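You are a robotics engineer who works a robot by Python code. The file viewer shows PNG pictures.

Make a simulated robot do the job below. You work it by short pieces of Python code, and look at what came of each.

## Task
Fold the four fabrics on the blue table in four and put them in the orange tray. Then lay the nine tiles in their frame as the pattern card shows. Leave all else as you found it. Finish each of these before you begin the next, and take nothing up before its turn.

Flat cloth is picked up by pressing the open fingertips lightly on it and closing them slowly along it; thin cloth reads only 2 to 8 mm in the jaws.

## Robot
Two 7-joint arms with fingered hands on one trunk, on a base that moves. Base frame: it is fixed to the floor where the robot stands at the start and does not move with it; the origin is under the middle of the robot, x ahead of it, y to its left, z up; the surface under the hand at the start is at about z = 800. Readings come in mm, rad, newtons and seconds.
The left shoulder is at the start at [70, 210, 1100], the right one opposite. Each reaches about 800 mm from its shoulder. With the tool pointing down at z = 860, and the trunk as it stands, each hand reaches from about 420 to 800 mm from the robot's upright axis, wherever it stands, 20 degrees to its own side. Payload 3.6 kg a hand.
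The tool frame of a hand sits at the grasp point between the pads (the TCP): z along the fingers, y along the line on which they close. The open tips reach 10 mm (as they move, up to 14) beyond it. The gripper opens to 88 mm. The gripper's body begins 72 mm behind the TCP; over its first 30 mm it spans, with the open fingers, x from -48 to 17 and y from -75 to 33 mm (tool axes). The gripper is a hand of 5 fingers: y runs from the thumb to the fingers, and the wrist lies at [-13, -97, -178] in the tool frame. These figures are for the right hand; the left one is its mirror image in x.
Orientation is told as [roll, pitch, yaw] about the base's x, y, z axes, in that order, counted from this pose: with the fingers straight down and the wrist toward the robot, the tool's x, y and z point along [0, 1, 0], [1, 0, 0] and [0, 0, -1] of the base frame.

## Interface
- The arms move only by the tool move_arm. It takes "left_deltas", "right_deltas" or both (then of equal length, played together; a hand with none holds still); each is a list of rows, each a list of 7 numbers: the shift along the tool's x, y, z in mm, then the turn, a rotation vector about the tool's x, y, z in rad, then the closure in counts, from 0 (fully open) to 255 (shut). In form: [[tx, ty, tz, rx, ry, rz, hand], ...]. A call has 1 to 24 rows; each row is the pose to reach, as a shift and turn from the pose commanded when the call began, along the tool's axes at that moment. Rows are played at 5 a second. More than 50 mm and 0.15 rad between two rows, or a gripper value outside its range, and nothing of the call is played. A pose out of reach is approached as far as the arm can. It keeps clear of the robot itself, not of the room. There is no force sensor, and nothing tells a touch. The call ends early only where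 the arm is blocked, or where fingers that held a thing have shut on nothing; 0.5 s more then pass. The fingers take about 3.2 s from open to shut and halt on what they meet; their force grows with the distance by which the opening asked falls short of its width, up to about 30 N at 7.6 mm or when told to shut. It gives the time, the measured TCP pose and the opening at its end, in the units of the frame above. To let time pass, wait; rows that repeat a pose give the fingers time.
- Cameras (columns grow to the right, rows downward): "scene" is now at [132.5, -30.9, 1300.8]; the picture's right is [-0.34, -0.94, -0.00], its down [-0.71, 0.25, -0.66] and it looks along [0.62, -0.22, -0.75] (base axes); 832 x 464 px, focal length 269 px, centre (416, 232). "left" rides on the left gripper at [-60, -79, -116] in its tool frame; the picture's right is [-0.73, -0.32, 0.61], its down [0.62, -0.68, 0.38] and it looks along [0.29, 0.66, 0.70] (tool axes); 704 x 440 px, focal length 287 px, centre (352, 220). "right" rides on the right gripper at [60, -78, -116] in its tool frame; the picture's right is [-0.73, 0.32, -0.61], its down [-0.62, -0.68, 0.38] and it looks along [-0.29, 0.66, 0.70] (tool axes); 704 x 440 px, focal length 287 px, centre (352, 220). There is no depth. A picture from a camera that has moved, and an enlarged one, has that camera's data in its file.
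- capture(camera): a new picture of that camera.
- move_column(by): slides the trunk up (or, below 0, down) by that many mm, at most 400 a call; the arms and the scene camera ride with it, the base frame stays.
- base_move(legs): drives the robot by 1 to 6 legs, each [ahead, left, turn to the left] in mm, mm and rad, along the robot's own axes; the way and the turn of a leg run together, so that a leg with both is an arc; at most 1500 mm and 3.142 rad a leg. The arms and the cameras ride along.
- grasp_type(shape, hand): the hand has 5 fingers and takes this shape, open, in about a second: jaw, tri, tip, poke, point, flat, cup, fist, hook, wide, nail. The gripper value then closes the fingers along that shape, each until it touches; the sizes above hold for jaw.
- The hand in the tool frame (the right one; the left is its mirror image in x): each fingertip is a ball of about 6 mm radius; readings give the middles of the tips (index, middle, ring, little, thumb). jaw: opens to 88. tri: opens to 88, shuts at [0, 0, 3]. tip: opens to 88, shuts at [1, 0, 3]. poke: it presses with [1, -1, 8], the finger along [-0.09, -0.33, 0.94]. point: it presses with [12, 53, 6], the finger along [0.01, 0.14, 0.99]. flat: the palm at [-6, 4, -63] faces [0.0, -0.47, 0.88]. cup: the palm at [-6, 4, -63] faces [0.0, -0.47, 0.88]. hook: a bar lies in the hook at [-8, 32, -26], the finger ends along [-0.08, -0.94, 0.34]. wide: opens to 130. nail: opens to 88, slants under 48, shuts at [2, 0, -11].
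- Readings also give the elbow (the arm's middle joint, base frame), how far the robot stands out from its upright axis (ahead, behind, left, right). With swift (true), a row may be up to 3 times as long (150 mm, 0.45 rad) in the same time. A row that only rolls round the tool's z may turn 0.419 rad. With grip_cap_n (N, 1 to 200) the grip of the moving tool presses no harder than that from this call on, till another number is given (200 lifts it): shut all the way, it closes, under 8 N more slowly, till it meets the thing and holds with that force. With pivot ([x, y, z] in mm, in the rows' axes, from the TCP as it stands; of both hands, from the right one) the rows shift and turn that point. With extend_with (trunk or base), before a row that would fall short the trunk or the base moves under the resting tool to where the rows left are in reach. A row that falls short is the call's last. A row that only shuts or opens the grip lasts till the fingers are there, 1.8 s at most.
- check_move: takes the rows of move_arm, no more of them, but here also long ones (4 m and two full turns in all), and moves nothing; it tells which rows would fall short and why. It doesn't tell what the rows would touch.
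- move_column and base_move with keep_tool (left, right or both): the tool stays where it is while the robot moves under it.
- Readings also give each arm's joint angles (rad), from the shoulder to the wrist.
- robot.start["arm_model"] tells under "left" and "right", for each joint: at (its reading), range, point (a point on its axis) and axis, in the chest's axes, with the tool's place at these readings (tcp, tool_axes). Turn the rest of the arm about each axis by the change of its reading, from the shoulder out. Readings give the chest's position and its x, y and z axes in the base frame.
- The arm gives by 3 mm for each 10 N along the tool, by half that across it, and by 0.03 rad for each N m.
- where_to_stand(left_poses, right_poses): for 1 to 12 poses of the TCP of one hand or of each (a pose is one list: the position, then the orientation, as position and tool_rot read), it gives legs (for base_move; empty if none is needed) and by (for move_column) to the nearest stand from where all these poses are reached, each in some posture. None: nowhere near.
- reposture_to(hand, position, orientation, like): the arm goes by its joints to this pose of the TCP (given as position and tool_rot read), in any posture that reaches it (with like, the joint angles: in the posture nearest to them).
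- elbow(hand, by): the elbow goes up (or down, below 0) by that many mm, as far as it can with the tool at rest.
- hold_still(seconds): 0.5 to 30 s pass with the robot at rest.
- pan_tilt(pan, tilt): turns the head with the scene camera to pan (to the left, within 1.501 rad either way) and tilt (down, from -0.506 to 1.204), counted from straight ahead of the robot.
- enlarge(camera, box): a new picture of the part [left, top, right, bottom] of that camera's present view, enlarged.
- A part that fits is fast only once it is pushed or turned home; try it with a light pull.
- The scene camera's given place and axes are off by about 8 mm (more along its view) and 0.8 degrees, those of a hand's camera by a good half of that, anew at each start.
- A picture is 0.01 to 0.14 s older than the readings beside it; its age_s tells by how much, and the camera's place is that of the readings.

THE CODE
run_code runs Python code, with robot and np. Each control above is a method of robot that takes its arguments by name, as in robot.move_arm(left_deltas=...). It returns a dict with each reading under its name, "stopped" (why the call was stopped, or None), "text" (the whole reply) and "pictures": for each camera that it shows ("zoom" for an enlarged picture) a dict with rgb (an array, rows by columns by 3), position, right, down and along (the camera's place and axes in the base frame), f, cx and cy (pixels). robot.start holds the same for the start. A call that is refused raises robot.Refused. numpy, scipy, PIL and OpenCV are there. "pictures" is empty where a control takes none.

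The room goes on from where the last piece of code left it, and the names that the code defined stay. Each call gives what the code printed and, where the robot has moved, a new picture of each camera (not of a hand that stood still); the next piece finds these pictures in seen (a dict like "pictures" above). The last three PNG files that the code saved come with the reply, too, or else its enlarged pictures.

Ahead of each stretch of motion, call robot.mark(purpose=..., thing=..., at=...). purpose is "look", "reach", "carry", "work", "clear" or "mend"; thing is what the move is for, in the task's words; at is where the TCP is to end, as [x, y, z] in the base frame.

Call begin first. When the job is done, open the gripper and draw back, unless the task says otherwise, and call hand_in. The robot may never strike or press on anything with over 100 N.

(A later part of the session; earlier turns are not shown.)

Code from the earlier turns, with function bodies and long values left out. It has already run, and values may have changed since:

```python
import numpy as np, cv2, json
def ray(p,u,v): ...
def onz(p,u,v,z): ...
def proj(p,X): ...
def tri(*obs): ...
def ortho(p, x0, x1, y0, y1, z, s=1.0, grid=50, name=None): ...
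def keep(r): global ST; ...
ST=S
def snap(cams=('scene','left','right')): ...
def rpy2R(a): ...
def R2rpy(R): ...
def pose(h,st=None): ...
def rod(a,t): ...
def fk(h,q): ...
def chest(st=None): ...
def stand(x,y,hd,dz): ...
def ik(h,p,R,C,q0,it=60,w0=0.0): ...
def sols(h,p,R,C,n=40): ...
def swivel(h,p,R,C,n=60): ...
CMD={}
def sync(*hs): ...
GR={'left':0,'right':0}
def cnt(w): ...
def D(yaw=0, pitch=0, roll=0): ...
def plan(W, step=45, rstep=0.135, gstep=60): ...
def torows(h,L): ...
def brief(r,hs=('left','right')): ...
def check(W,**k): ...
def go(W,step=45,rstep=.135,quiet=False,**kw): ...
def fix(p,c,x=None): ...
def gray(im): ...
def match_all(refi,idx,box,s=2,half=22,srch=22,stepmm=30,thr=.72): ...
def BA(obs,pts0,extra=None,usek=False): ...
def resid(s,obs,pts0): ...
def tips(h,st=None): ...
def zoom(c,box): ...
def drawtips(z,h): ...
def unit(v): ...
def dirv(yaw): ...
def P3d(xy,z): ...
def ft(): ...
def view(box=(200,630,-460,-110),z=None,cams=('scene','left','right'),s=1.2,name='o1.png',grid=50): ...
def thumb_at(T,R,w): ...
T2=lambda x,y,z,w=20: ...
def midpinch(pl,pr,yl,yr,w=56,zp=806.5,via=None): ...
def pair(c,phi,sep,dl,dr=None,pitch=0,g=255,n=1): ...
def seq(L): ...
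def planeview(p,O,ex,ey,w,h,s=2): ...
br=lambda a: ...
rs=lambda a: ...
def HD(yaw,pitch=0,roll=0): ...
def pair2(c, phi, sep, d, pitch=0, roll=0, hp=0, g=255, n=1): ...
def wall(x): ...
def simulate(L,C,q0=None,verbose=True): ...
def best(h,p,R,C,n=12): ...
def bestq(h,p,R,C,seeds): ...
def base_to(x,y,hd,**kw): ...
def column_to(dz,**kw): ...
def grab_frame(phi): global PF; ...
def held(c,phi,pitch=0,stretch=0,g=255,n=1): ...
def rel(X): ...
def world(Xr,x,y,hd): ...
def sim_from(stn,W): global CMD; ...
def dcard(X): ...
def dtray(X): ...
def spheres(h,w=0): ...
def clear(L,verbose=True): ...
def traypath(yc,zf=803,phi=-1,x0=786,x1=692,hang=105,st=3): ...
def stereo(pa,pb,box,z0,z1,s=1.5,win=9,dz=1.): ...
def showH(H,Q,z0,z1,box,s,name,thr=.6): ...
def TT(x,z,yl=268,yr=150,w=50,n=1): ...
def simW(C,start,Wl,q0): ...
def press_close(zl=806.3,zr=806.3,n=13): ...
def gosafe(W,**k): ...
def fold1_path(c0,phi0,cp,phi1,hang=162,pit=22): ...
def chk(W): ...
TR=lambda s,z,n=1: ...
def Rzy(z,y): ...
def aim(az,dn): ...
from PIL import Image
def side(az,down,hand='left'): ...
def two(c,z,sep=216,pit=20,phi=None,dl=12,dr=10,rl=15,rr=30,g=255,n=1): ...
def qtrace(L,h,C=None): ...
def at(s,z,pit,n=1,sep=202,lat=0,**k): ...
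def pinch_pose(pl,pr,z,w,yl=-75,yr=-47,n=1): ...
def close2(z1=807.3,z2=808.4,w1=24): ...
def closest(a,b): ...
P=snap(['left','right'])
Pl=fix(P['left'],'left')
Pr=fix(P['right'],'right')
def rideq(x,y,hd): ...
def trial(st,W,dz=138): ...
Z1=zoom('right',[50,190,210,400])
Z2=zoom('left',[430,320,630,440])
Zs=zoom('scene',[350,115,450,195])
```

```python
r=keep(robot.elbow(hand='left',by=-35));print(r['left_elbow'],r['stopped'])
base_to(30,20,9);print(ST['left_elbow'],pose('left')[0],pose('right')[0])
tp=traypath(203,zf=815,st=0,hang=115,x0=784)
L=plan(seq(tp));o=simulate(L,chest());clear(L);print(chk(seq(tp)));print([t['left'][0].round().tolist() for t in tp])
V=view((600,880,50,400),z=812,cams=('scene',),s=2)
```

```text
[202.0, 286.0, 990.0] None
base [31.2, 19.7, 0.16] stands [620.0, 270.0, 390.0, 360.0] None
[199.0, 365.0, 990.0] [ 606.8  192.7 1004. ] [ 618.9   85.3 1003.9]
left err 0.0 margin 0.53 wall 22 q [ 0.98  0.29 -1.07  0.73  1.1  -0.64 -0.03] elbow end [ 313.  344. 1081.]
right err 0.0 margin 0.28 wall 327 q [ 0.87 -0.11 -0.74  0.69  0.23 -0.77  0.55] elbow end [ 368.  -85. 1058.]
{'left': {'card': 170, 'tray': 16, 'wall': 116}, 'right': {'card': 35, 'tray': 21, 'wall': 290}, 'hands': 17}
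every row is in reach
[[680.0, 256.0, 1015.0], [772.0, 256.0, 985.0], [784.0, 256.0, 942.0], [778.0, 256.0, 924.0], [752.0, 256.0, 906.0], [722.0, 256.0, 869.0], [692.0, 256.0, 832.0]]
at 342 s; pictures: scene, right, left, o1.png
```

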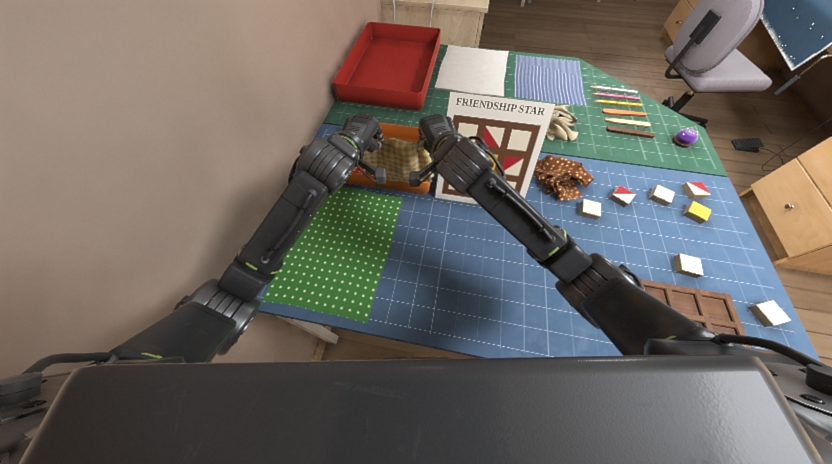

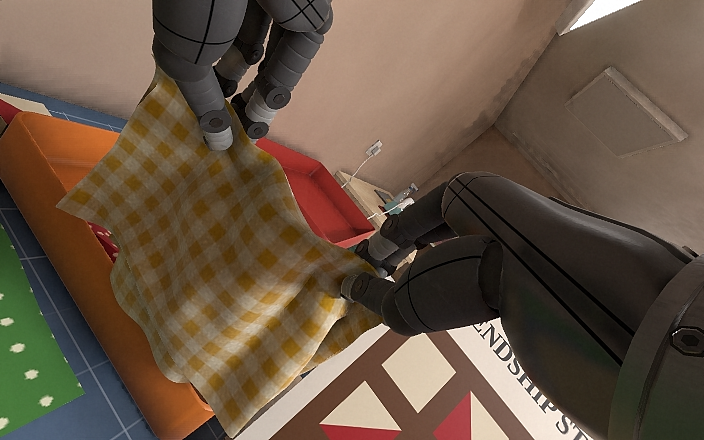

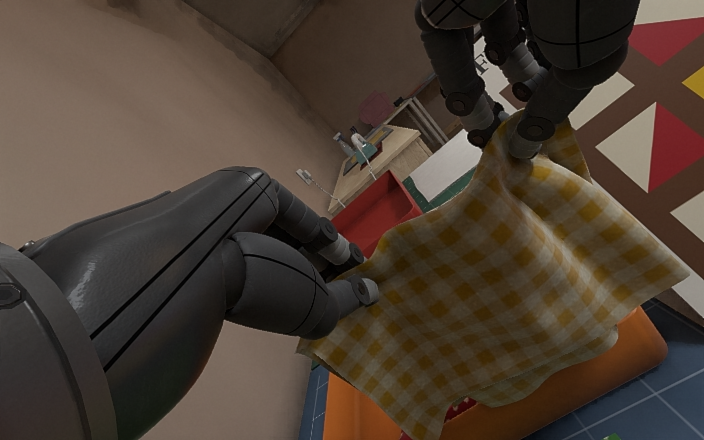

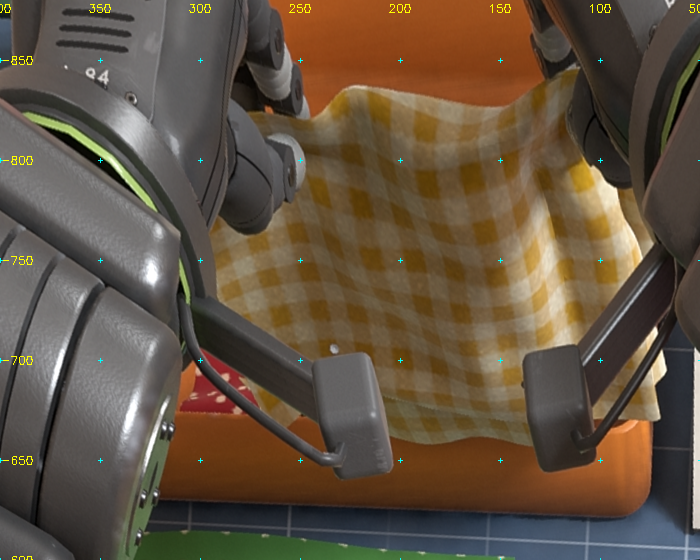

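```python
yc=200;ph=0
tp=[held([690,yc-15,1015],4,33,0,n=2),held([780,yc,985],ph,40,0,n=3),held([802,yc,942],ph,42,0,n=3),held([781,yc,919],ph,37,0,n=2),held([752,yc,904],ph,30,0,n=2),held([722,yc,873],ph,17,0,n=3),held([693,yc,841],ph,4,0,n=3)]
L=plan(seq(tp));o=simulate(L,chest());clear(L);c_=chk(seq(tp));print(c_)
assert 'every row' in c_
gosafe(seq(tp))
V=view((600,880,50,400),z=815,s=1.4)
```

```text
left err 0.0 margin 0.36 wall 49 q [ 0.95  0.31 -1.02  0.81  0.99 -0.66  0.06] elbow end [ 308.  349. 1076.]
right err 0.0 margin 0.22 wall 333 q [ 0.84 -0.1  -0.67  0.75  0.19 -0.8   0.49] elbow end [ 364.  -89. 1052.]
{'left': {'card': 161, 'tray': 21, 'wall': 122}, 'right': {'card': 28, 'tray': 27, 'wall': 295}, 'hands': 17}
every row is in reach
["left joints allow a turn about the tool's z of: [0.0, -1.222]", "right joints allow a turn about the tool's z of: [0.524, -0.349]"]
 left p=[692.9 253.7 841.2] err=[0.48 0.2  0.24] rerr=[ 0.05 -0.26 -0.1 ] w=0.0 elb=[305.0, 352.0, 1078.0] q=[ 0.96  0.33 -1.04  0.84  1.   -0.66  0.08]
 right p=[693.9 147.7 841.3] err=[0.32 1.2  0.26] rerr=[-0.09 -0.02  0.2 ] w=0.0 elb=[387.0, -114.0, 1075.0] q=[ 0.97  0.02 -1.14  0.78  0.46 -0.75  0.77]
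 t 348.1 chest [35.4, 22.0, 1237.7] stands [730.0, 270.0, 360.0, 270.0] stopped: None
at 348 s; pictures: scene, right, left, o1.png
```

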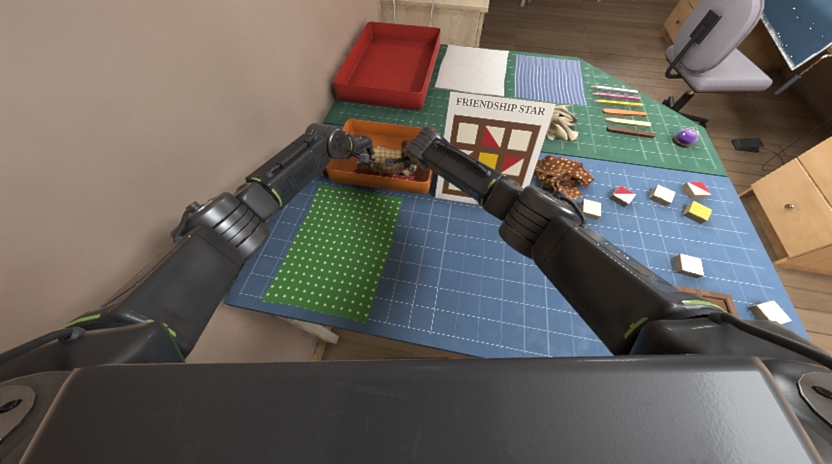

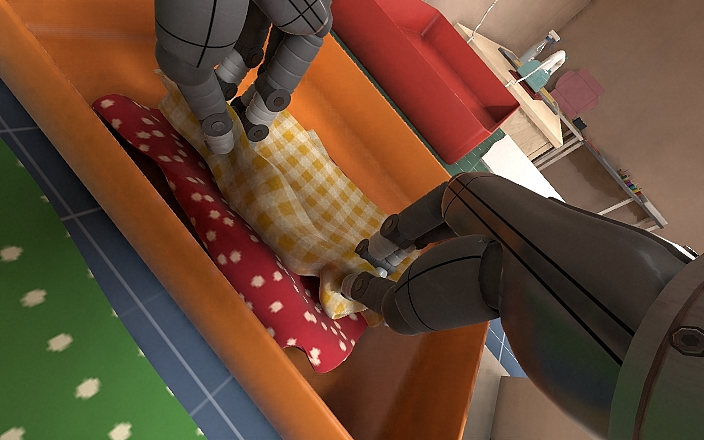

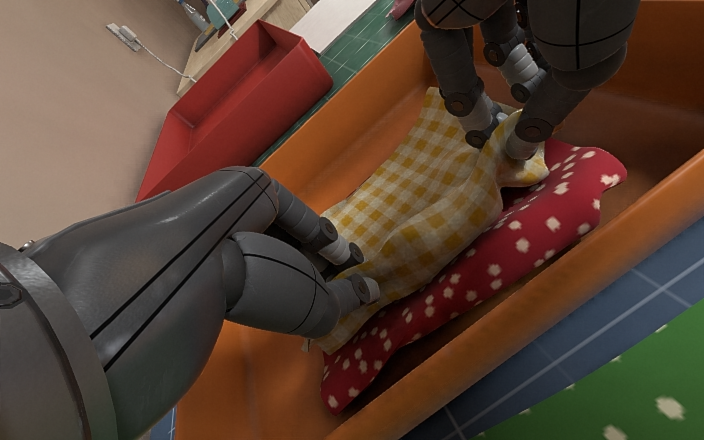

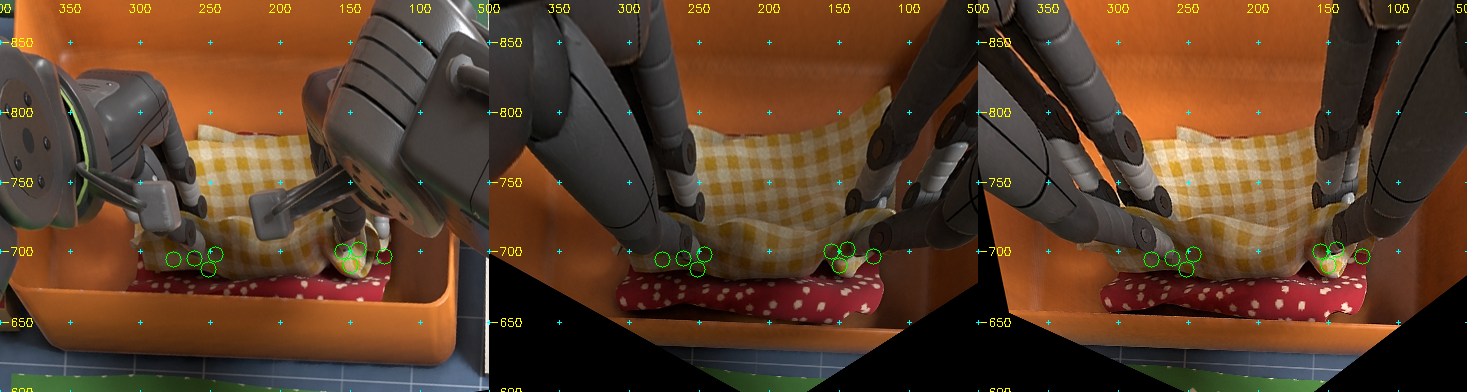

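```python
tp=[held([678,yc,839],ph,-2,0,n=3),held([678,yc,839],ph,-2,0,g=cnt(14),n=1),held([676,yc,880],ph,0,8,g=cnt(18),n=3),held([660,yc,950],ph,15,40,g=cnt(30),n=3)]
L=plan(seq(tp));o=simulate(L,chest());clear(L);c_=chk(seq(tp));print(c_)
if 'every row' in c_ and min(clear(L,False)[h]['tray'] for h in('left','right'))>=2:
    go(seq(tp[:2]));robot.mark(purpose='clear',thing='yellow fabric',at=[660,273,950]);gosafe(seq(tp[2:]))
    V=view((600,880,50,400),z=815,s=1.4)
```

```text
left err 0.0 margin 0.58 wall -10 q [ 0.91  0.64 -0.99  1.46  0.77 -0.75  0.43] elbow end [ 256.  437. 1088.]
right err 0.0 margin 0.33 wall 334 q [ 0.96  0.28 -1.14  1.46  0.26 -1.08  0.98] elbow end [ 395. -194. 1074.]
{'left': {'card': 178, 'tray': 7, 'wall': 105}, 'right': {'card': 32, 'tray': 13, 'wall': 297}, 'hands': 17}
every row is in reach
["left joints allow a turn about the tool's z of: [0.349, -1.222]", "right joints allow a turn about the tool's z of: [0.698, -0.524]"]
 left p=[677.3 253.3 839.2] err=[-0.12 -0.2   0.18] rerr=[-0.07  0.02 -0.05] w=15.2 elb=[306.0, 354.0, 1081.0] q=[ 0.97  0.33 -1.04  0.85  1.02 -0.77  0.1 ]
 right p=[678.4 145.4 839.4] err=[-0.18 -1.1   0.42] rerr=[-0.02 -0.08  0.25] w=15.0 elb=[388.0, -117.0, 1076.0] q=[ 0.98  0.02 -1.11  0.8   0.56 -0.84  0.7 ]
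 t 351.1 chest [35.4, 21.9, 1237.7] stands [730.0, 270.0, 360.0, 270.0] stopped: None
["left joints allow a turn about the tool's z of: [1.396, -1.047]", "right joints allow a turn about the tool's z of: [0.524, -1.92]"]
 left p=[658.9 273.8 950.6] err=[-0.54  0.3   0.75] rerr=[-0.11 -0.03  0.08] w=29.1 elb=[252.0, 437.0, 1090.0] q=[ 0.9   0.65 -0.98  1.47  0.77 -0.75  0.43]
 right p=[660.1 125.6 951.6] err=[-0.46 -0.9   1.45] rerr=[-0.23  0.03  0.14] w=29.6 elb=[393.0, -197.0, 1075.0] q=[ 0.96  0.29 -1.14  1.47  0.25 -1.09  0.99]
 t 352.9 chest [35.3, 21.9, 1237.8] stands [710.0, 270.0, 460.0, 340.0] stopped: None
at 353 s; pictures: scene, right, left, o1.png
```

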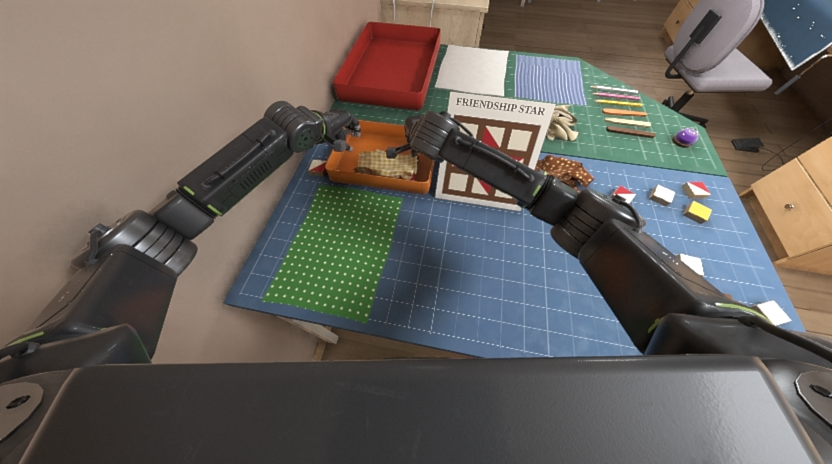

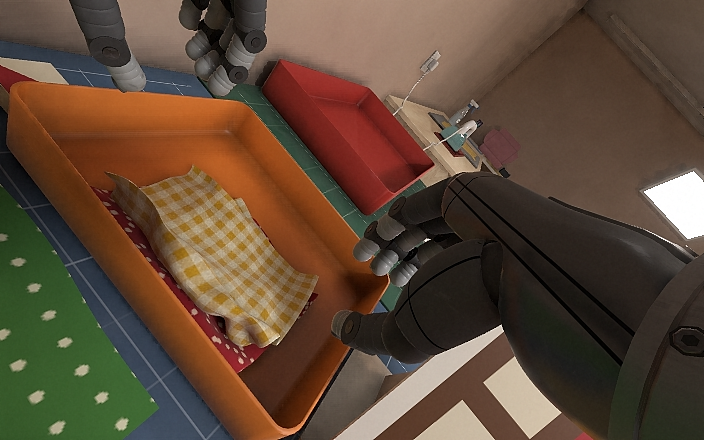

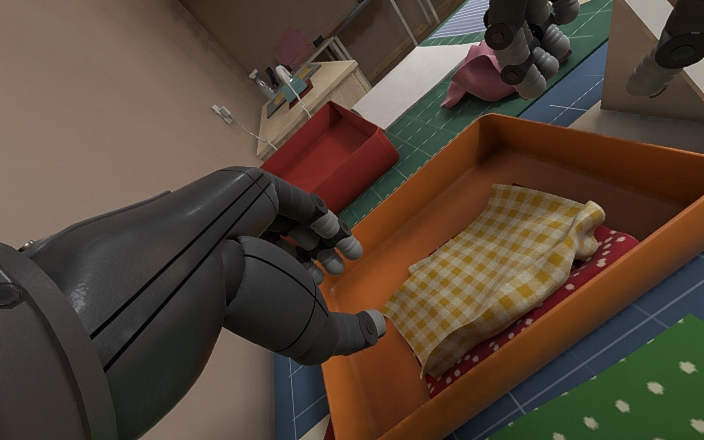

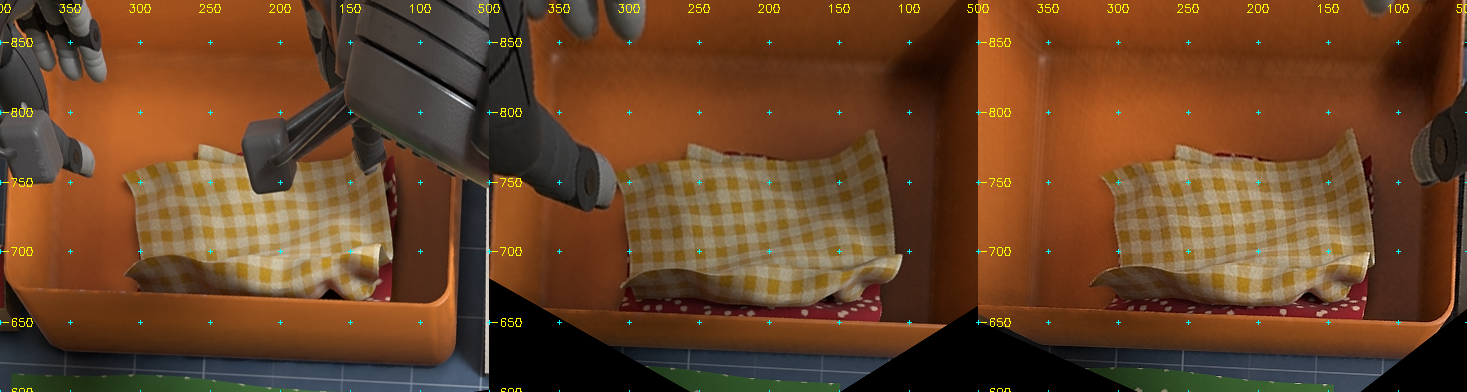

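```python
Zs=zoom('scene',[40,170,220,310]);Image.fromarray(Zs['rgb']).save('a.png')
Z1=zoom('right',[80,140,350,390]);Z2=zoom('left',[370,160,650,410])
Image.fromarray(br(Z1['rgb'])).save('b.png');Image.fromarray(br(Z2['rgb'])).save('c.png')
print(ST['left_elbow'],ST['stands out'])
```

```text
[252.0, 437.0, 1090.0] [710.0, 270.0, 460.0, 340.0]
at 353 s; pictures: a.png, b.png, c.png
```

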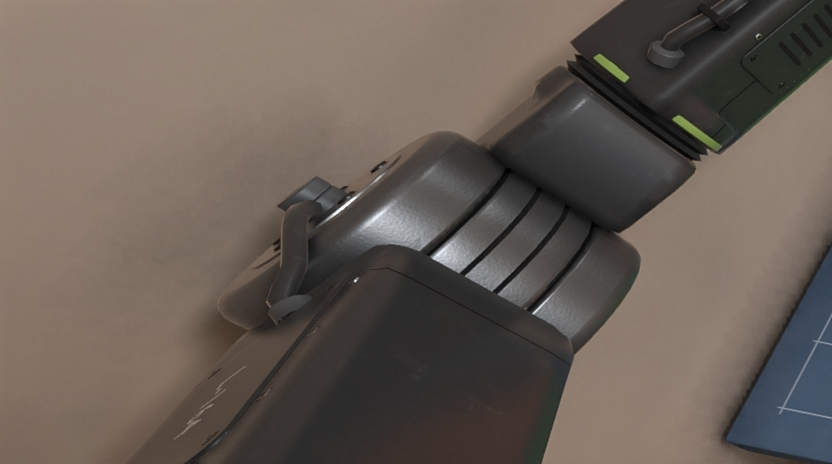

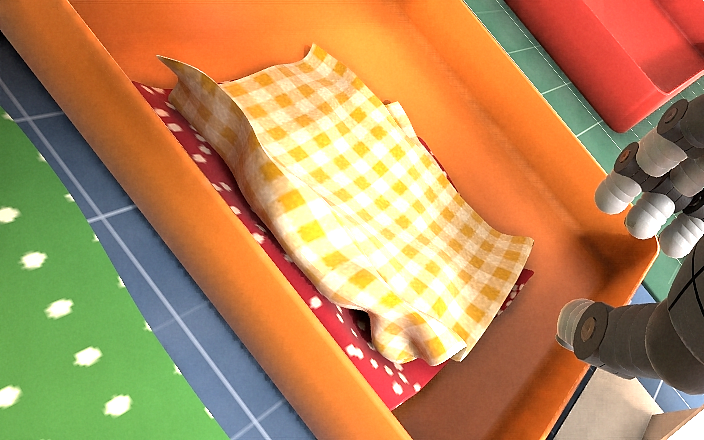

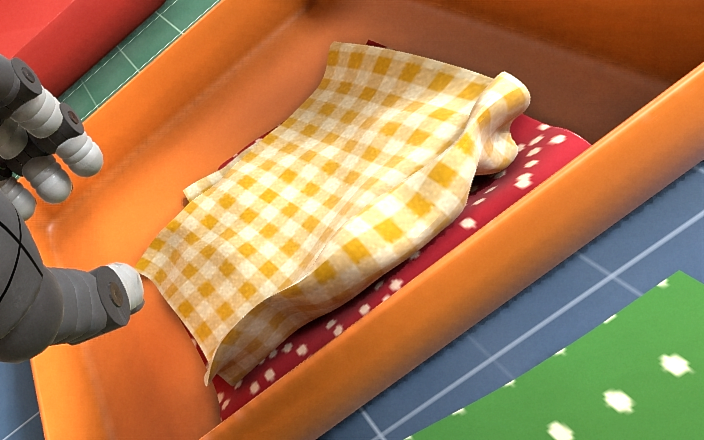

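```python
print(tri((Z1,158,56),(Z2,208,385)),tri((Z1,440,362),(Z2,505,72)),tri((Z1,315,44),(Z2,138,272)),tri((Z1,533,238),(Z2,332,42)),tri((Z1,398,102),(Z2,184,190)))
def tp_(x,z,pit,g,n,yc=203): return held([x,yc,z],0,pit,0,g=g,n=n)
tp=[tp_(712,880,6,cnt(4),3),tp_(714,834,2,cnt(4),3),tp_(690,833,-2,cnt(4),3),tp_(674,834,-6,cnt(4),3),tp_(674,828,-6,cnt(4),2),tp_(690,880,0,cnt(4),2),tp_(720,930,20,cnt(4),2)]
L=plan(seq(tp));o=simulate(L,chest());clear(L);print(chk(seq(tp)));print(o['left']['elb'].round()[:,1])
```

```text
(array([654.73, 295.55, 849.1 ]), [0.2, 0.2]) (array([665.1 , 128.86, 853.32]), [5.9, 5.9]) (array([747.11, 307.05, 821.58]), [1.1, 1.1]) (array([765.94, 136.55, 835.87]), [0.3, 0.3]) (array([773.06, 256.63, 818.45]), [0.3, 0.3])
left err 0.0 margin 0.38 wall 10 q [ 0.98  0.46 -1.05  1.12  0.78 -0.54  0.33] elbow end [ 295.  391. 1089.]
right err 0.0 margin 0.21 wall 330 q [ 1.03  0.13 -1.19  1.06  0.19 -0.82  0.99] elbow end [ 403. -144. 1088.]
{'left': {'card': 169, 'tray': 6, 'wall': 109}, 'right': {'card': 27, 'tray': 11, 'wall': 293}, 'hands': 17}
every row is in reach
[417. 391. 356. 344. 327. 302. 316. 327. 335. 339. 342. 346. 344. 342. 356. 367. 379. 387. 391.]
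at 353 s; pictures: scene
```

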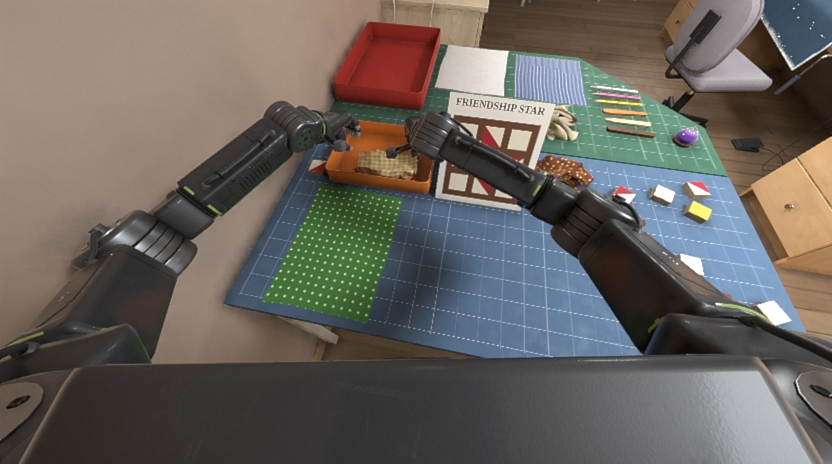

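```python
box=(635,800,100,325)
H,Q=stereo(Z1,Z2,box,802,865,s=3,win=9);showH(H,Q,805,860,box,3,'a.png',thr=.6)
for y in(280,250,220,190,160):
    c=int((325-y)*3);print(y,[(x,int(H[int((800-x)*3),c]-800) if Q[int((800-x)*3),c]>.6 else None) for x in range(650,775,8)])
```

```text
280 [(650, 23), (658, 23), (666, 22), (674, 15), (682, None), (690, None), (698, 2), (706, 14), (714, 15), (722, 15), (730, 16), (738, 16), (746, 16), (754, 21), (762, 54), (770, 51)]
250 [(650, 26), (658, 57), (666, 49), (674, 30), (682, 14), (690, 5), (698, 16), (706, 16), (714, 17), (722, 17), (730, 16), (738, 18), (746, 20), (754, 63), (762, 56), (770, 49)]
220 [(650, 53), (658, 49), (666, 21), (674, 6), (682, 10), (690, 6), (698, 18), (706, 16), (714, 16), (722, 16), (730, 16), (738, 18), (746, 19), (754, 64), (762, 60), (770, 45)]
190 [(650, 33), (658, 30), (666, 44), (674, 6), (682, None), (690, 26), (698, 21), (706, 19), (714, 17), (722, 17), (730, 17), (738, 16), (746, 15), (754, 14), (762, 56), (770, 50)]
160 [(650, 31), (658, 38), (666, 36), (674, None), (682, 32), (690, 29), (698, 28), (706, 27), (714, 24), (722, 20), (730, 19), (738, 18), (746, 18), (754, 17), (762, 15), (770, 12)]
at 353 s; pictures: a.png
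```

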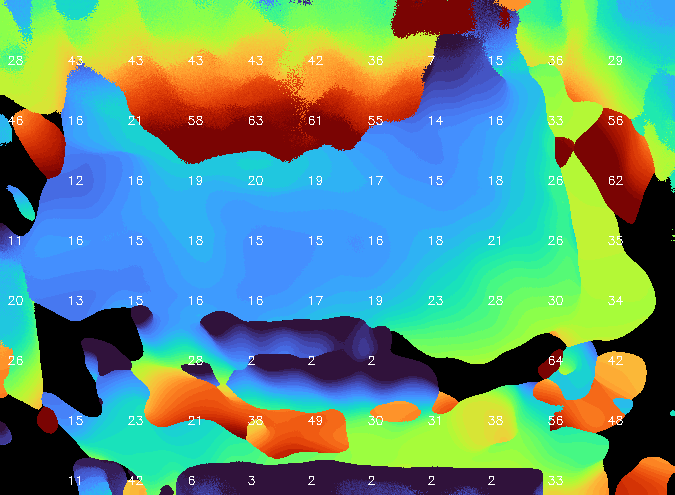

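```python
def tq(x,z,pit,n,g=cnt(4),yl=250,yr=165):
    Rp=rod([0,1,0],-np.radians(pit))
    return {'left':(np.array([x+2,yl,z]),Rp@D(-18,0,-6),g,n),'right':(np.array([x-1,yr,z]),Rp@D(32,0,6),g,n)}
tp=[tq(700,890,6,3),tq(697,851,-2,3),tq(677,847,-7,3),tq(668,836,-9,3),tq(668,828,-9,2)]
out=[tq(676,870,-3,2),tq(715,925,18,2,g=cnt(20))]
L=plan(seq(tp+out));o=simulate(L,chest());clear(L);print(chk(seq(tp+out)));print(o['left']['elb'].round()[:,1])
```

```text
left err 0.0 margin 0.44 wall 7 q [ 1.03  0.44 -1.1   1.05  1.01 -0.57  0.05] elbow end [ 304.  387. 1099.]
right err 52.8 margin 0.03 wall 308 q [ 1.23 -0.33 -0.29  0.06  0.18 -0.45 -0.08] elbow end [ 395.  -23. 1169.]
{'left': {'card': 180, 'tray': 6, 'wall': 108}, 'right': {'card': 37, 'tray': 10, 'wall': 287}, 'hands': 25}
every row is in reach
[420. 396. 364. 352. 336. 313. 317. 321. 325. 324. 324. 323. 319. 315. 341. 359. 372. 381. 387.]
at 353 s; pictures: scene
```

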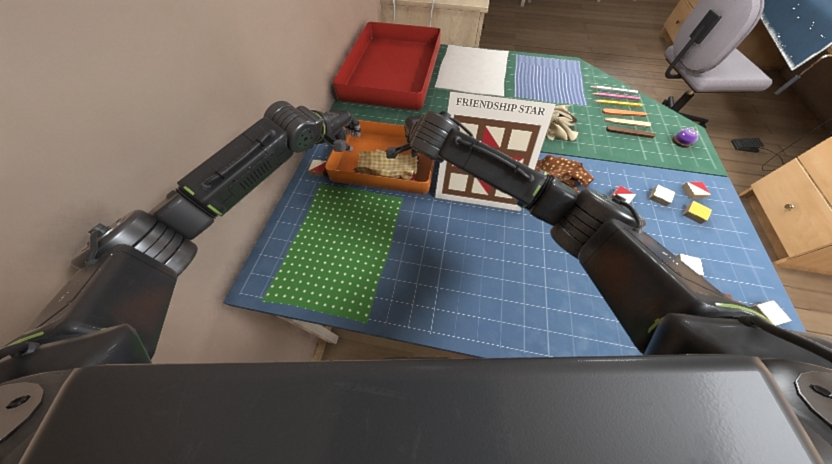

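```python
def tq(x,z,pit,n,g=cnt(4),yl=250,yr=155):
    Rp=rod([0,1,0],-np.radians(pit));Rq=rod([0,1,0],-np.radians(max(pit,-4)))
    return {'left':(np.array([x+2,yl,z]),Rp@D(-18,0,-6),g,n),'right':(np.array([x,yr,z]),Rq@D(26,0,6),g,n)}
tp=[tq(700,890,6,3),tq(697,851,0,3),tq(677,847,-7,3),tq(668,836,-9,3),tq(668,828,-9,2)]
out=[tq(676,870,-3,2),tq(715,925,18,2,g=cnt(20))]
L=plan(seq(tp+out));o=simulate(L,chest());c=clear(L);c_=chk(seq(tp+out));print(c_)
assert o['right']['err']<1 and 'every row' in c_ and c['right']['tray']>2
robot.mark(purpose='work',thing='yellow fabric',at=[670,250,828])
gosafe(seq(tp));ft()
robot.mark(purpose='clear',thing='yellow fabric',at=[717,250,925])
gosafe(seq(out))
V=view((600,880,50,400),z=815,s=1.4)
```

```text
left err 0.0 margin 0.46 wall 7 q [ 1.03  0.44 -1.1   1.05  1.01 -0.57  0.04] elbow end [ 304.  387. 1099.]
right err 0.0 margin 0.34 wall 332 q [ 1.07  0.13 -1.22  1.02  0.38 -0.78  0.77] elbow end [ 408. -142. 1098.]
{'left': {'card': 180, 'tray': 6, 'wall': 108}, 'right': {'card': 38, 'tray': 7, 'wall': 298}, 'hands': 25}
every row is in reach
["left joints allow a turn about the tool's z of: [0.0, -1.047]", "right joints allow a turn about the tool's z of: [0.524, -0.175]"]
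 left p=[669.4 250.1 828.3] err=[-0.6  0.1  0.3] rerr=[-0.12 -0.07  0.09] w=3.5 elb=[331.0, 320.0, 1100.0] q=[ 1.06  0.21 -1.05  0.55  1.26 -0.88 -0.26]
 right p=[668.4 154.2 828.4] err=[ 0.4 -0.8  0.4] rerr=[0.01 0.04 0.04] w=3.9 elb=[397.0, -107.0, 1095.0] q=[ 1.06  0.   -1.31  0.68  0.9  -0.74  0.51]
 t 356.8 chest [35.5, 22.0, 1237.3] stands [720.0, 270.0, 320.0, 270.0] stopped: None
left [[-5.4, 7.8, 3.6], [9.2, 8.0, 2.8], [23.7, 9.2, -0.2], [35.7, 9.9, -9.8], [0.1, -9.2, 2.2]] z [824.5 823.  823.5 831.  827.5]
right [[6.0, 8.5, 2.4], [-9.3, 8.4, 3.3], [-22.8, 7.9, 0.0], [-36.0, 10.2, -11.1], [0.0, -9.1, 3.8]] z [826.3 823.3 824.8 833.9 825.2]
["left joints allow a turn about the tool's z of: [0.0, -1.745]", "right joints allow a turn about the tool's z of: [1.047, -0.349]"]
 left p=[716.3 250.1 925. ] err=[-0.7  0.1  0. ] rerr=[-0.1  -0.2  -0.18] w=18.6 elb=[299.0, 386.0, 1097.0] q=[ 1.01  0.45 -1.07  1.07  0.99 -0.58  0.04]
 right p=[715.  154.2 925.7] err=[ 0.  -0.8  0.7] rerr=[-0.08 -0.23  0.16] w=19.1 elb=[413.0, -149.0, 1111.0] q=[ 1.13  0.15 -1.34  1.04  0.41 -0.77  0.87]
 t 359.1 chest [35.5, 22.0, 1237.4] stands [760.0, 270.0, 400.0, 300.0] stopped: None
at 359 s; pictures: scene, right, left, o1.png
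```

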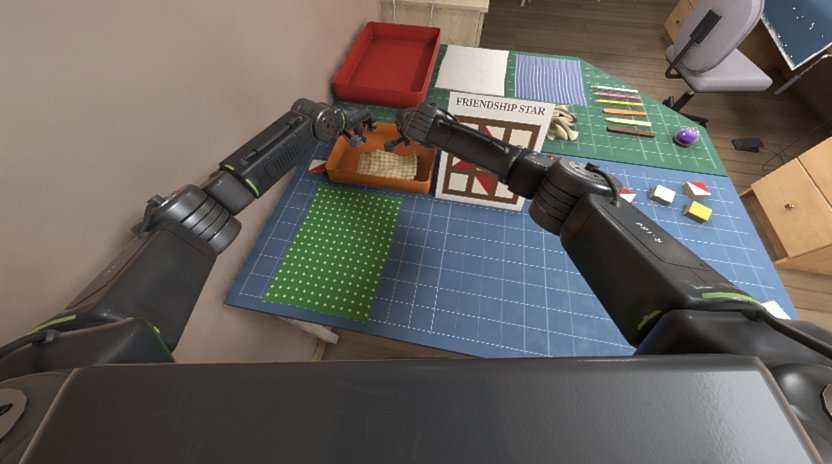

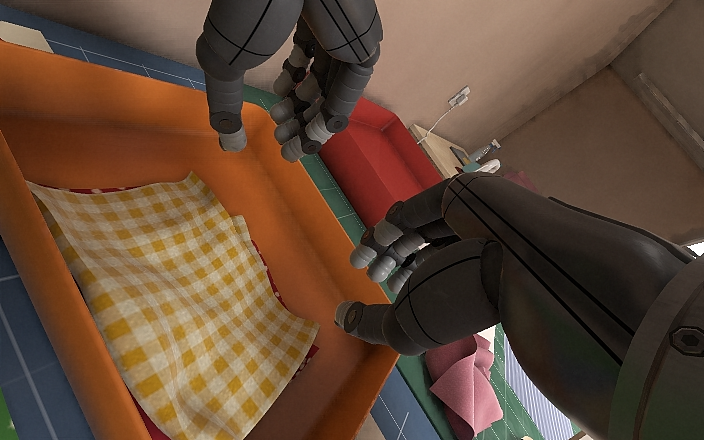

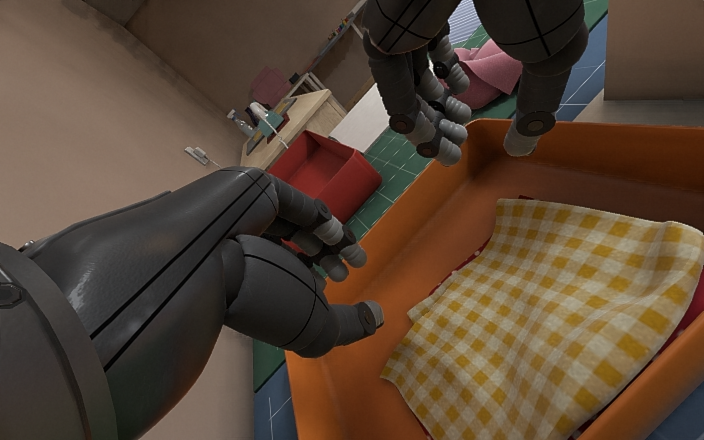

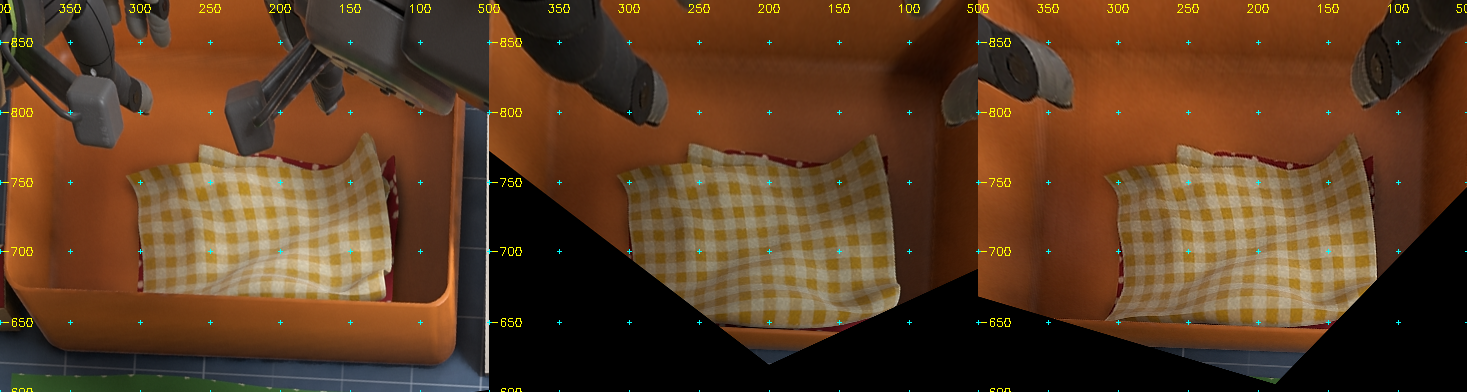

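```python
Z1=zoom('right',[170,150,290,260]);Z2=zoom('left',[360,270,480,400])
Image.fromarray(br(Z1['rgb'])).save('b.png');Image.fromarray(br(Z2['rgb'])).save('c.png')
Rk=D(-8,32,0);tipv=np.array([-1,-1,8.])
def pk(T): return np.array(T,float)-Rk@tipv
W={'left':[(pk((768,250,850)),Rk,None,3),(pk((769,250,808)),Rk,None,3),(pk((757,272,808)),Rk,None,4)]}
L=plan(W);o=simulate(L,chest());clear(L);print(chk(W))
```

```text
left err 26.8 margin 0.08 wall 58 q [ 1.06  0.07 -2.02  0.21  1.39  0.27  0.47] elbow end [ 329.  279. 1075.]
{'left': {'card': 138, 'tray': -5, 'wall': 117}}
left hand would fall short: row 5, 6, 7, 8, 9, 10 (row 5: the arm is stretched; short by 15.0 mm and 0.0 rad; the last pose is in reach with the trunk
at 359 s; pictures: scene, b.png, c.png
```

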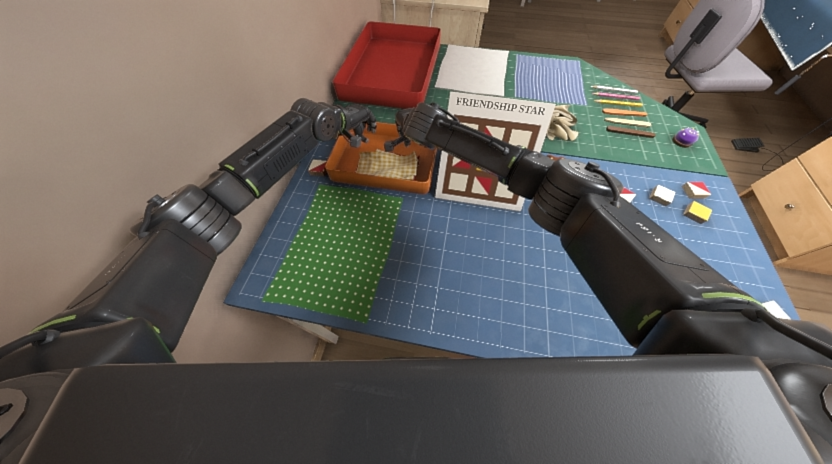

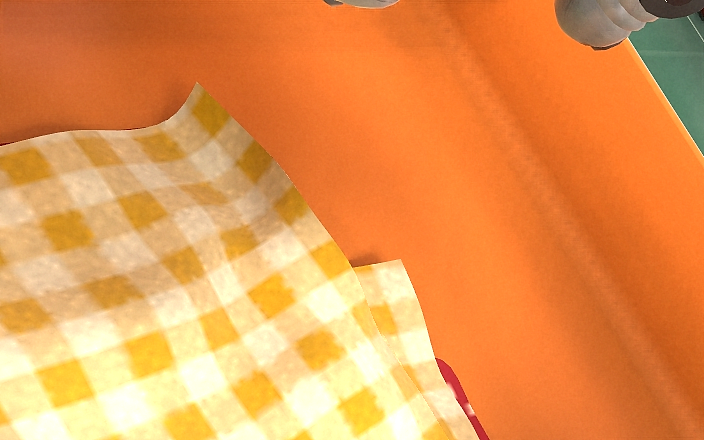

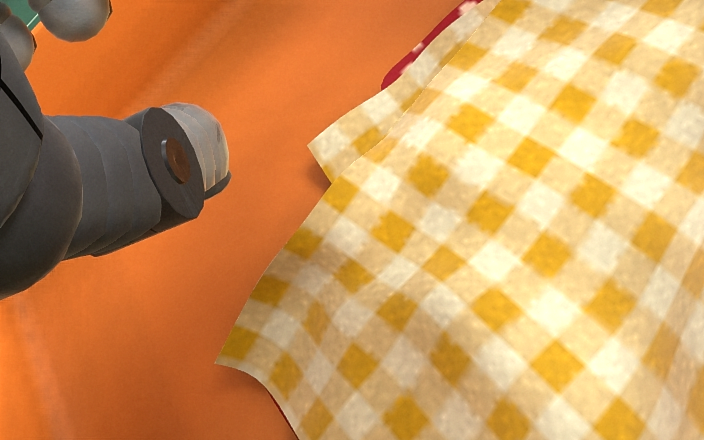

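```python
a_,e=tri((Z1,401,260),(Z2,307,146));b_,e2=tri((Z1,197,82),(Z2,215,362));c_,e3=tri((Z1,353,267),(Z2,332,184))
print(a_,b_,c_,np.linalg.norm(a_-b_),e,e2,e3)
for dz in(110,90,70):
  for pit in(25,32):
    Rk=D(-8,pit,0)
    W={'left':[(pk((768,250,850)),Rk,None,3),(pk((769,250,808)),Rk,None,3),(pk((757,272,808)),Rk,None,4)]}
    L=plan(W);o=simulate(L,stand(31.2,19.7,.16,dz),verbose=False)['left'];print(dz,pit,round(o['err']),round(o['margin'],2),round(o['wall']),clear(L,False))
```

```text
[775.34 256.71 816.72] [749.09 305.93 821.45] [763.53 258.56 814.79] 55.98407607997315 [0.3, 0.3] [0.6, 0.6] [0.0, 0.0]
110 25 3 0.16 50 {'left': {'card': 137, 'tray': 10, 'wall': 118}}
110 32 1 0.16 47 {'left': {'card': 138, 'tray': -5, 'wall': 117}}
90 25 0 0.44 44 {'left': {'card': 137, 'tray': 10, 'wall': 118}}
90 32 0 0.51 41 {'left': {'card': 138, 'tray': -5, 'wall': 117}}
70 25 0 0.6 39 {'left': {'card': 137, 'tray': 10, 'wall': 118}}
70 32 0 0.62 36 {'left': {'card': 138, 'tray': -5, 'wall': 117}}
at 359 s; pictures: none, as the robot has not moved
```

```python
print(clear({h:[(CMD[h][0]-[0,0,48],CMD[h][1],GR[h])] for h in CMD},False))
robot.mark(purpose='mend',thing='yellow fabric',at=[768,250,815])
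r=keep(robot.grasp_type(shape='poke',hand='left'));print(r['left_fingertips'],r['left_width'],r['stopped'])
column_to(90)
GR['left']=0
Rk=D(-8,23,0)
W={'left':[(pk((770,251,826)),Rk,None,4)]}
L=plan(W);o=simulate(L,chest());clear(L)
go(W);ft()
Z1=zoom('right',[150,130,350,300]);Image.fromarray(br(Z1['rgb'])).save('b.png')
V=view((700,840,190,330),z=814,s=3)
```

```text
{'left': {'card': 182, 'tray': 49, 'wall': 118}, 'right': {'card': 46, 'tray': 53, 'wall': 299}, 'hands': 25}
[[-1.2, 5.2, 4.8], [8.2, -2.7, -35.4], [20.7, -5.4, -42.4], [32.6, -6.6, -44.6], [-10.3, 1.0, -31.9]] 0.0 None
chest [35.1, 21.9, 1190.6] None
left err 0.0 margin 0.50 wall 53 q [ 1.04  0.16 -1.06  0.54  0.88 -0.28  0.08] elbow end [ 334.  308. 1048.]
{'left': {'card': 140, 'tray': 26, 'wall': 122}}
["left joints allow a turn about the tool's z of: [0.0, 0.0]"]
 left p=[768.9 252.6 833.2] err=[ 0.94  0.3  -0.55] rerr=[ 0.31  0.21 -0.09] w=0.0 elb=[331.0, 308.0, 1048.0] q=[ 1.04  0.17 -1.04  0.56  0.85 -0.29  0.1 ]
 t 364.2 chest [35.5, 21.7, 1190.6] stands [790.0, 270.0, 310.0, 300.0] stopped: None
left [[-1.9, 1.0, 2.9], [7.6, -3.7, -40.0], [20.2, -5.9, -46.4], [31.3, -7.4, -52.3], [-5.5, -1.9, -35.1]] z [830.9 868.7 873.8 878.7 864.8]
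right [[5.3, 15.8, 3.1], [-8.4, 16.9, 3.0], [-22.7, 17.0, 0.1], [-35.5, 18.3, -10.6], [0.3, -16.8, 2.8]] z [879.7 880.7 884.  895.1 871.1]
at 364 s; pictures: scene, right, left, b.png, o1.png
```

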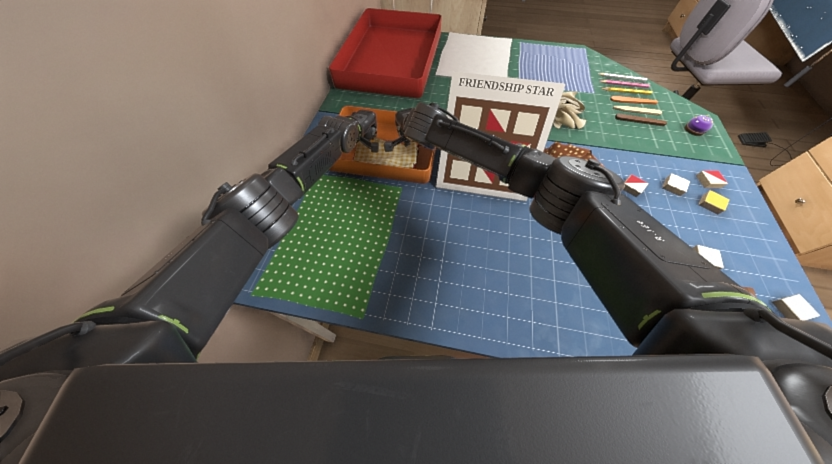

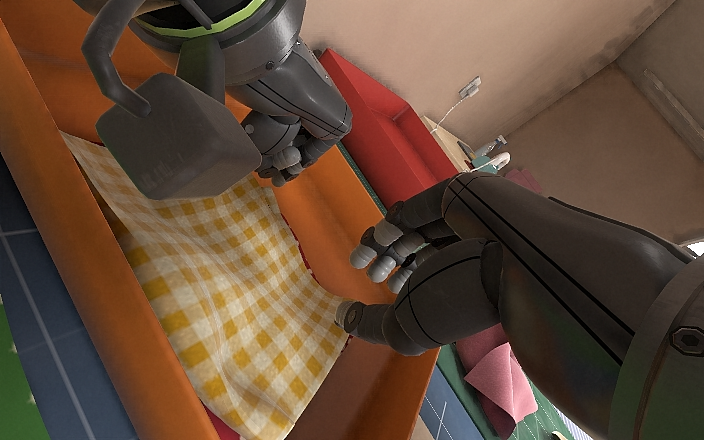

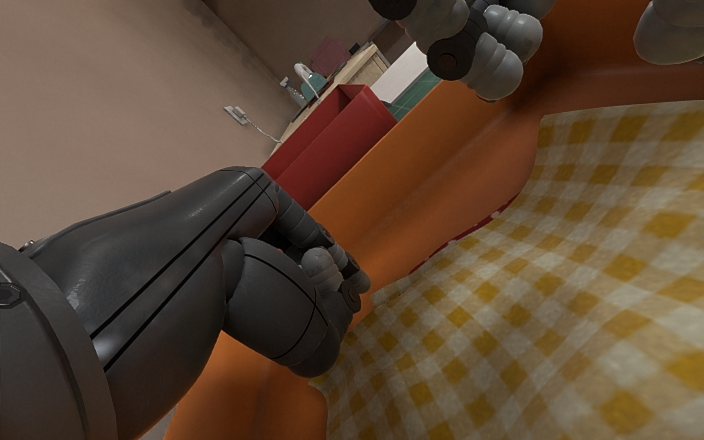

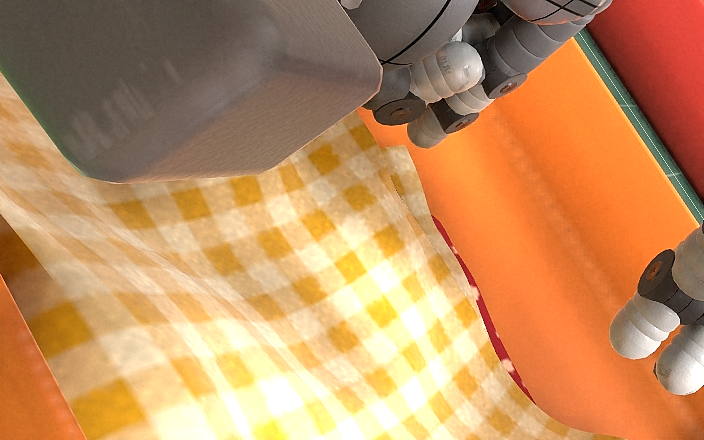

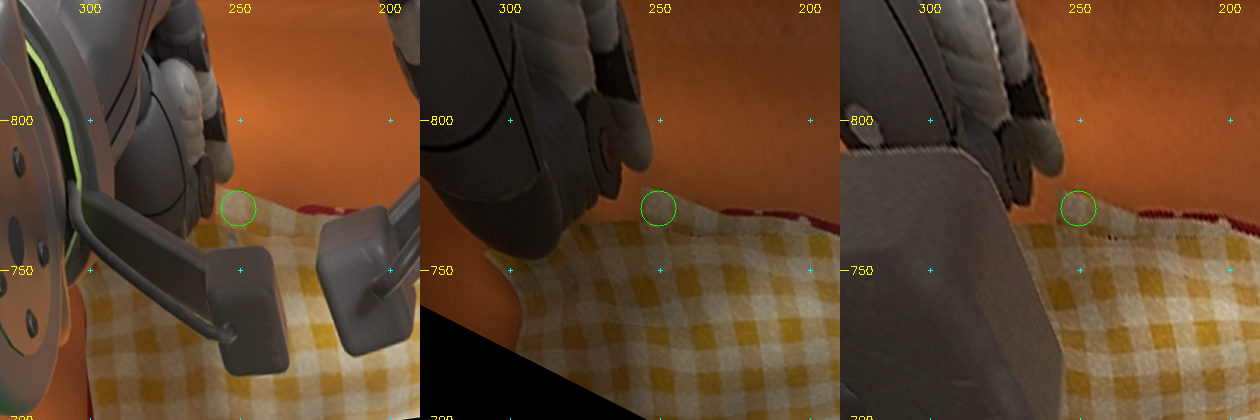

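```python
p0=CMD['left'][0].copy()
go({'left':[(p0+[-1,0,-19.5],None,None,3)]});ft()
e=pose('left')[0][2]-CMD['left'][0][2];print('give',e)
if e<0.6:
    go({'left':[(CMD['left'][0]+[0,0,-2.5],None,None,1)]});e=pose('left')[0][2]-CMD['left'][0][2];print('give',e)
p1=CMD['left'][0].copy()
go({'left':[(p1+[-7,22,0],None,None,5)]})
robot.mark(purpose='clear',thing='yellow fabric',at=[750,275,880])
go({'left':[(p1+[-7,22,20],None,None,1),(p1+[-5,25,75],None,None,2)]})
V=view((700,840,190,330),z=814,s=3)
```

```text
["left joints allow a turn about the tool's z of: [0.0, 0.0]"]
 left p=[767.8 252.5 813.2] err=[ 0.84  0.2  -1.05] rerr=[ 0.31  0.21 -0.09] w=0.0 elb=[337.0, 287.0, 1050.0] q=[ 1.05  0.1  -1.06  0.39  1.14 -0.21 -0.19]
 t 365.3 chest [35.5, 21.5, 1190.6] stands [790.0, 270.0, 290.0, 300.0] stopped: None
left [[-1.9, 1.0, 2.9], [7.6, -3.7, -40.0], [20.2, -5.9, -46.4], [31.3, -7.4, -52.3], [-5.5, -1.9, -35.1]] z [810.9 848.7 853.8 858.7 844.8]
right [[5.3, 15.8, 3.1], [-8.4, 16.9, 3.0], [-22.7, 17.0, 0.1], [-35.5, 18.3, -10.6], [0.3, -16.8, 2.8]] z [879.7 880.7 884.  895.1 871.1]
give -1.0547699561087711
["left joints allow a turn about the tool's z of: [0.0, 0.0]"]
 left p=[767.7 252.3 812.4] err=[0.74 0.   0.65] rerr=[ 0.31  0.15 -0.09] w=0.0 elb=[338.0, 284.0, 1051.0] q=[ 1.05  0.09 -1.05  0.36  1.19 -0.2  -0.26]
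 t 366.3 chest [35.0, 21.4, 1190.6] stands [790.0, 270.0, 280.0, 300.0] stopped: None
give 0.6452300438911607
["left joints allow a turn about the tool's z of: [0.0, 0.0]"]
 left p=[760.8 273.5 812.1] err=[ 0.84 -0.8   0.35] rerr=[ 0.31  0.04 -0.09] w=0.0 elb=[329.0, 309.0, 1043.0] q=[ 1.02  0.17 -1.05  0.48  1.12 -0.23 -0.17]
 t 367.8 chest [34.9, 21.5, 1190.6] stands [790.0, 270.0, 310.0, 300.0] stopped: None
["left joints allow a turn about the tool's z of: [0.0, -1.222]"]
 left p=[762.3 277.4 886. ] err=[ 0.34  0.1  -0.75] rerr=[ 0.37  0.27 -0.09] w=0.0 elb=[317.9, 358.0, 1056.0] q=[ 1.05  0.34 -1.04  0.85  0.76 -0.46  0.26]
 t 369.5 chest [35.5, 21.8, 1190.7] stands [790.0, 270.0, 360.0, 300.0] stopped: None
at 370 s; pictures: scene, left, o1.png
```

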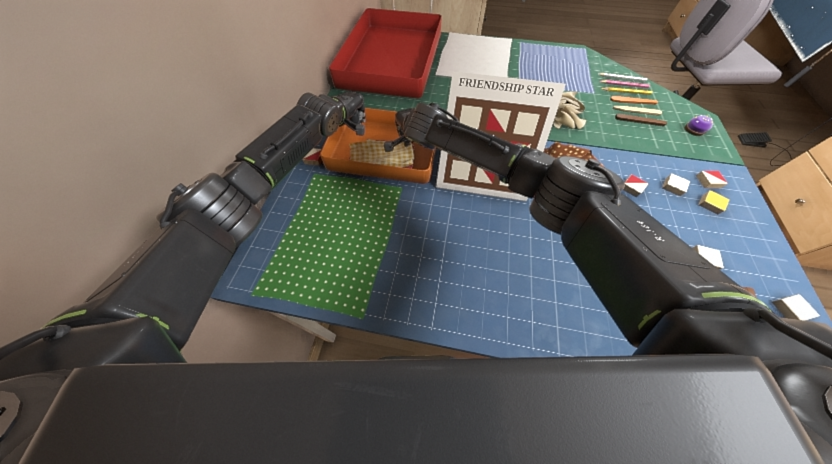

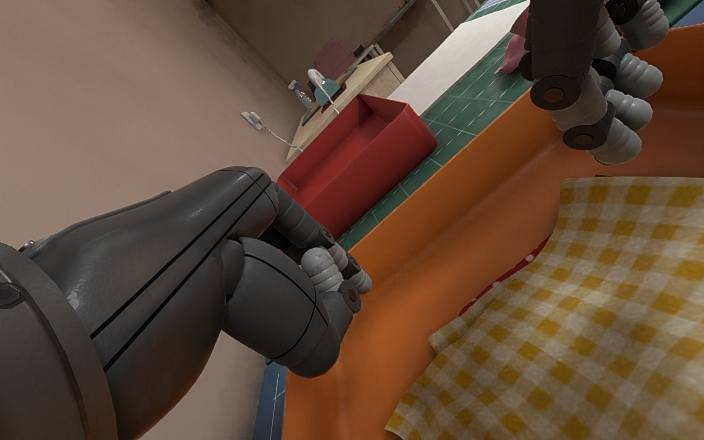

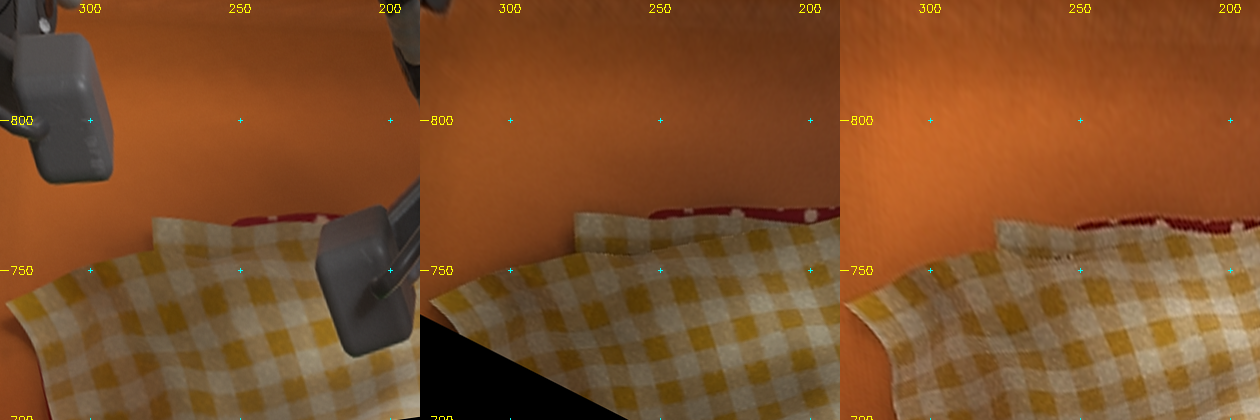

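```python
Z2=zoom('left',[350,320,500,440]);Zs=zoom('scene',[335,130,385,175]);Pr=snap(['right'])['right']
Image.fromarray(br(Z2['rgb'])).save('b.png');Image.fromarray(br(Zs['rgb'])).save('c.png');Z1=zoom('right',[40,100,300,260]);Image.fromarray(br(Z1['rgb'])).save('a.png')
```

```text
at 370 s; pictures: b.png, c.png, a.png
```

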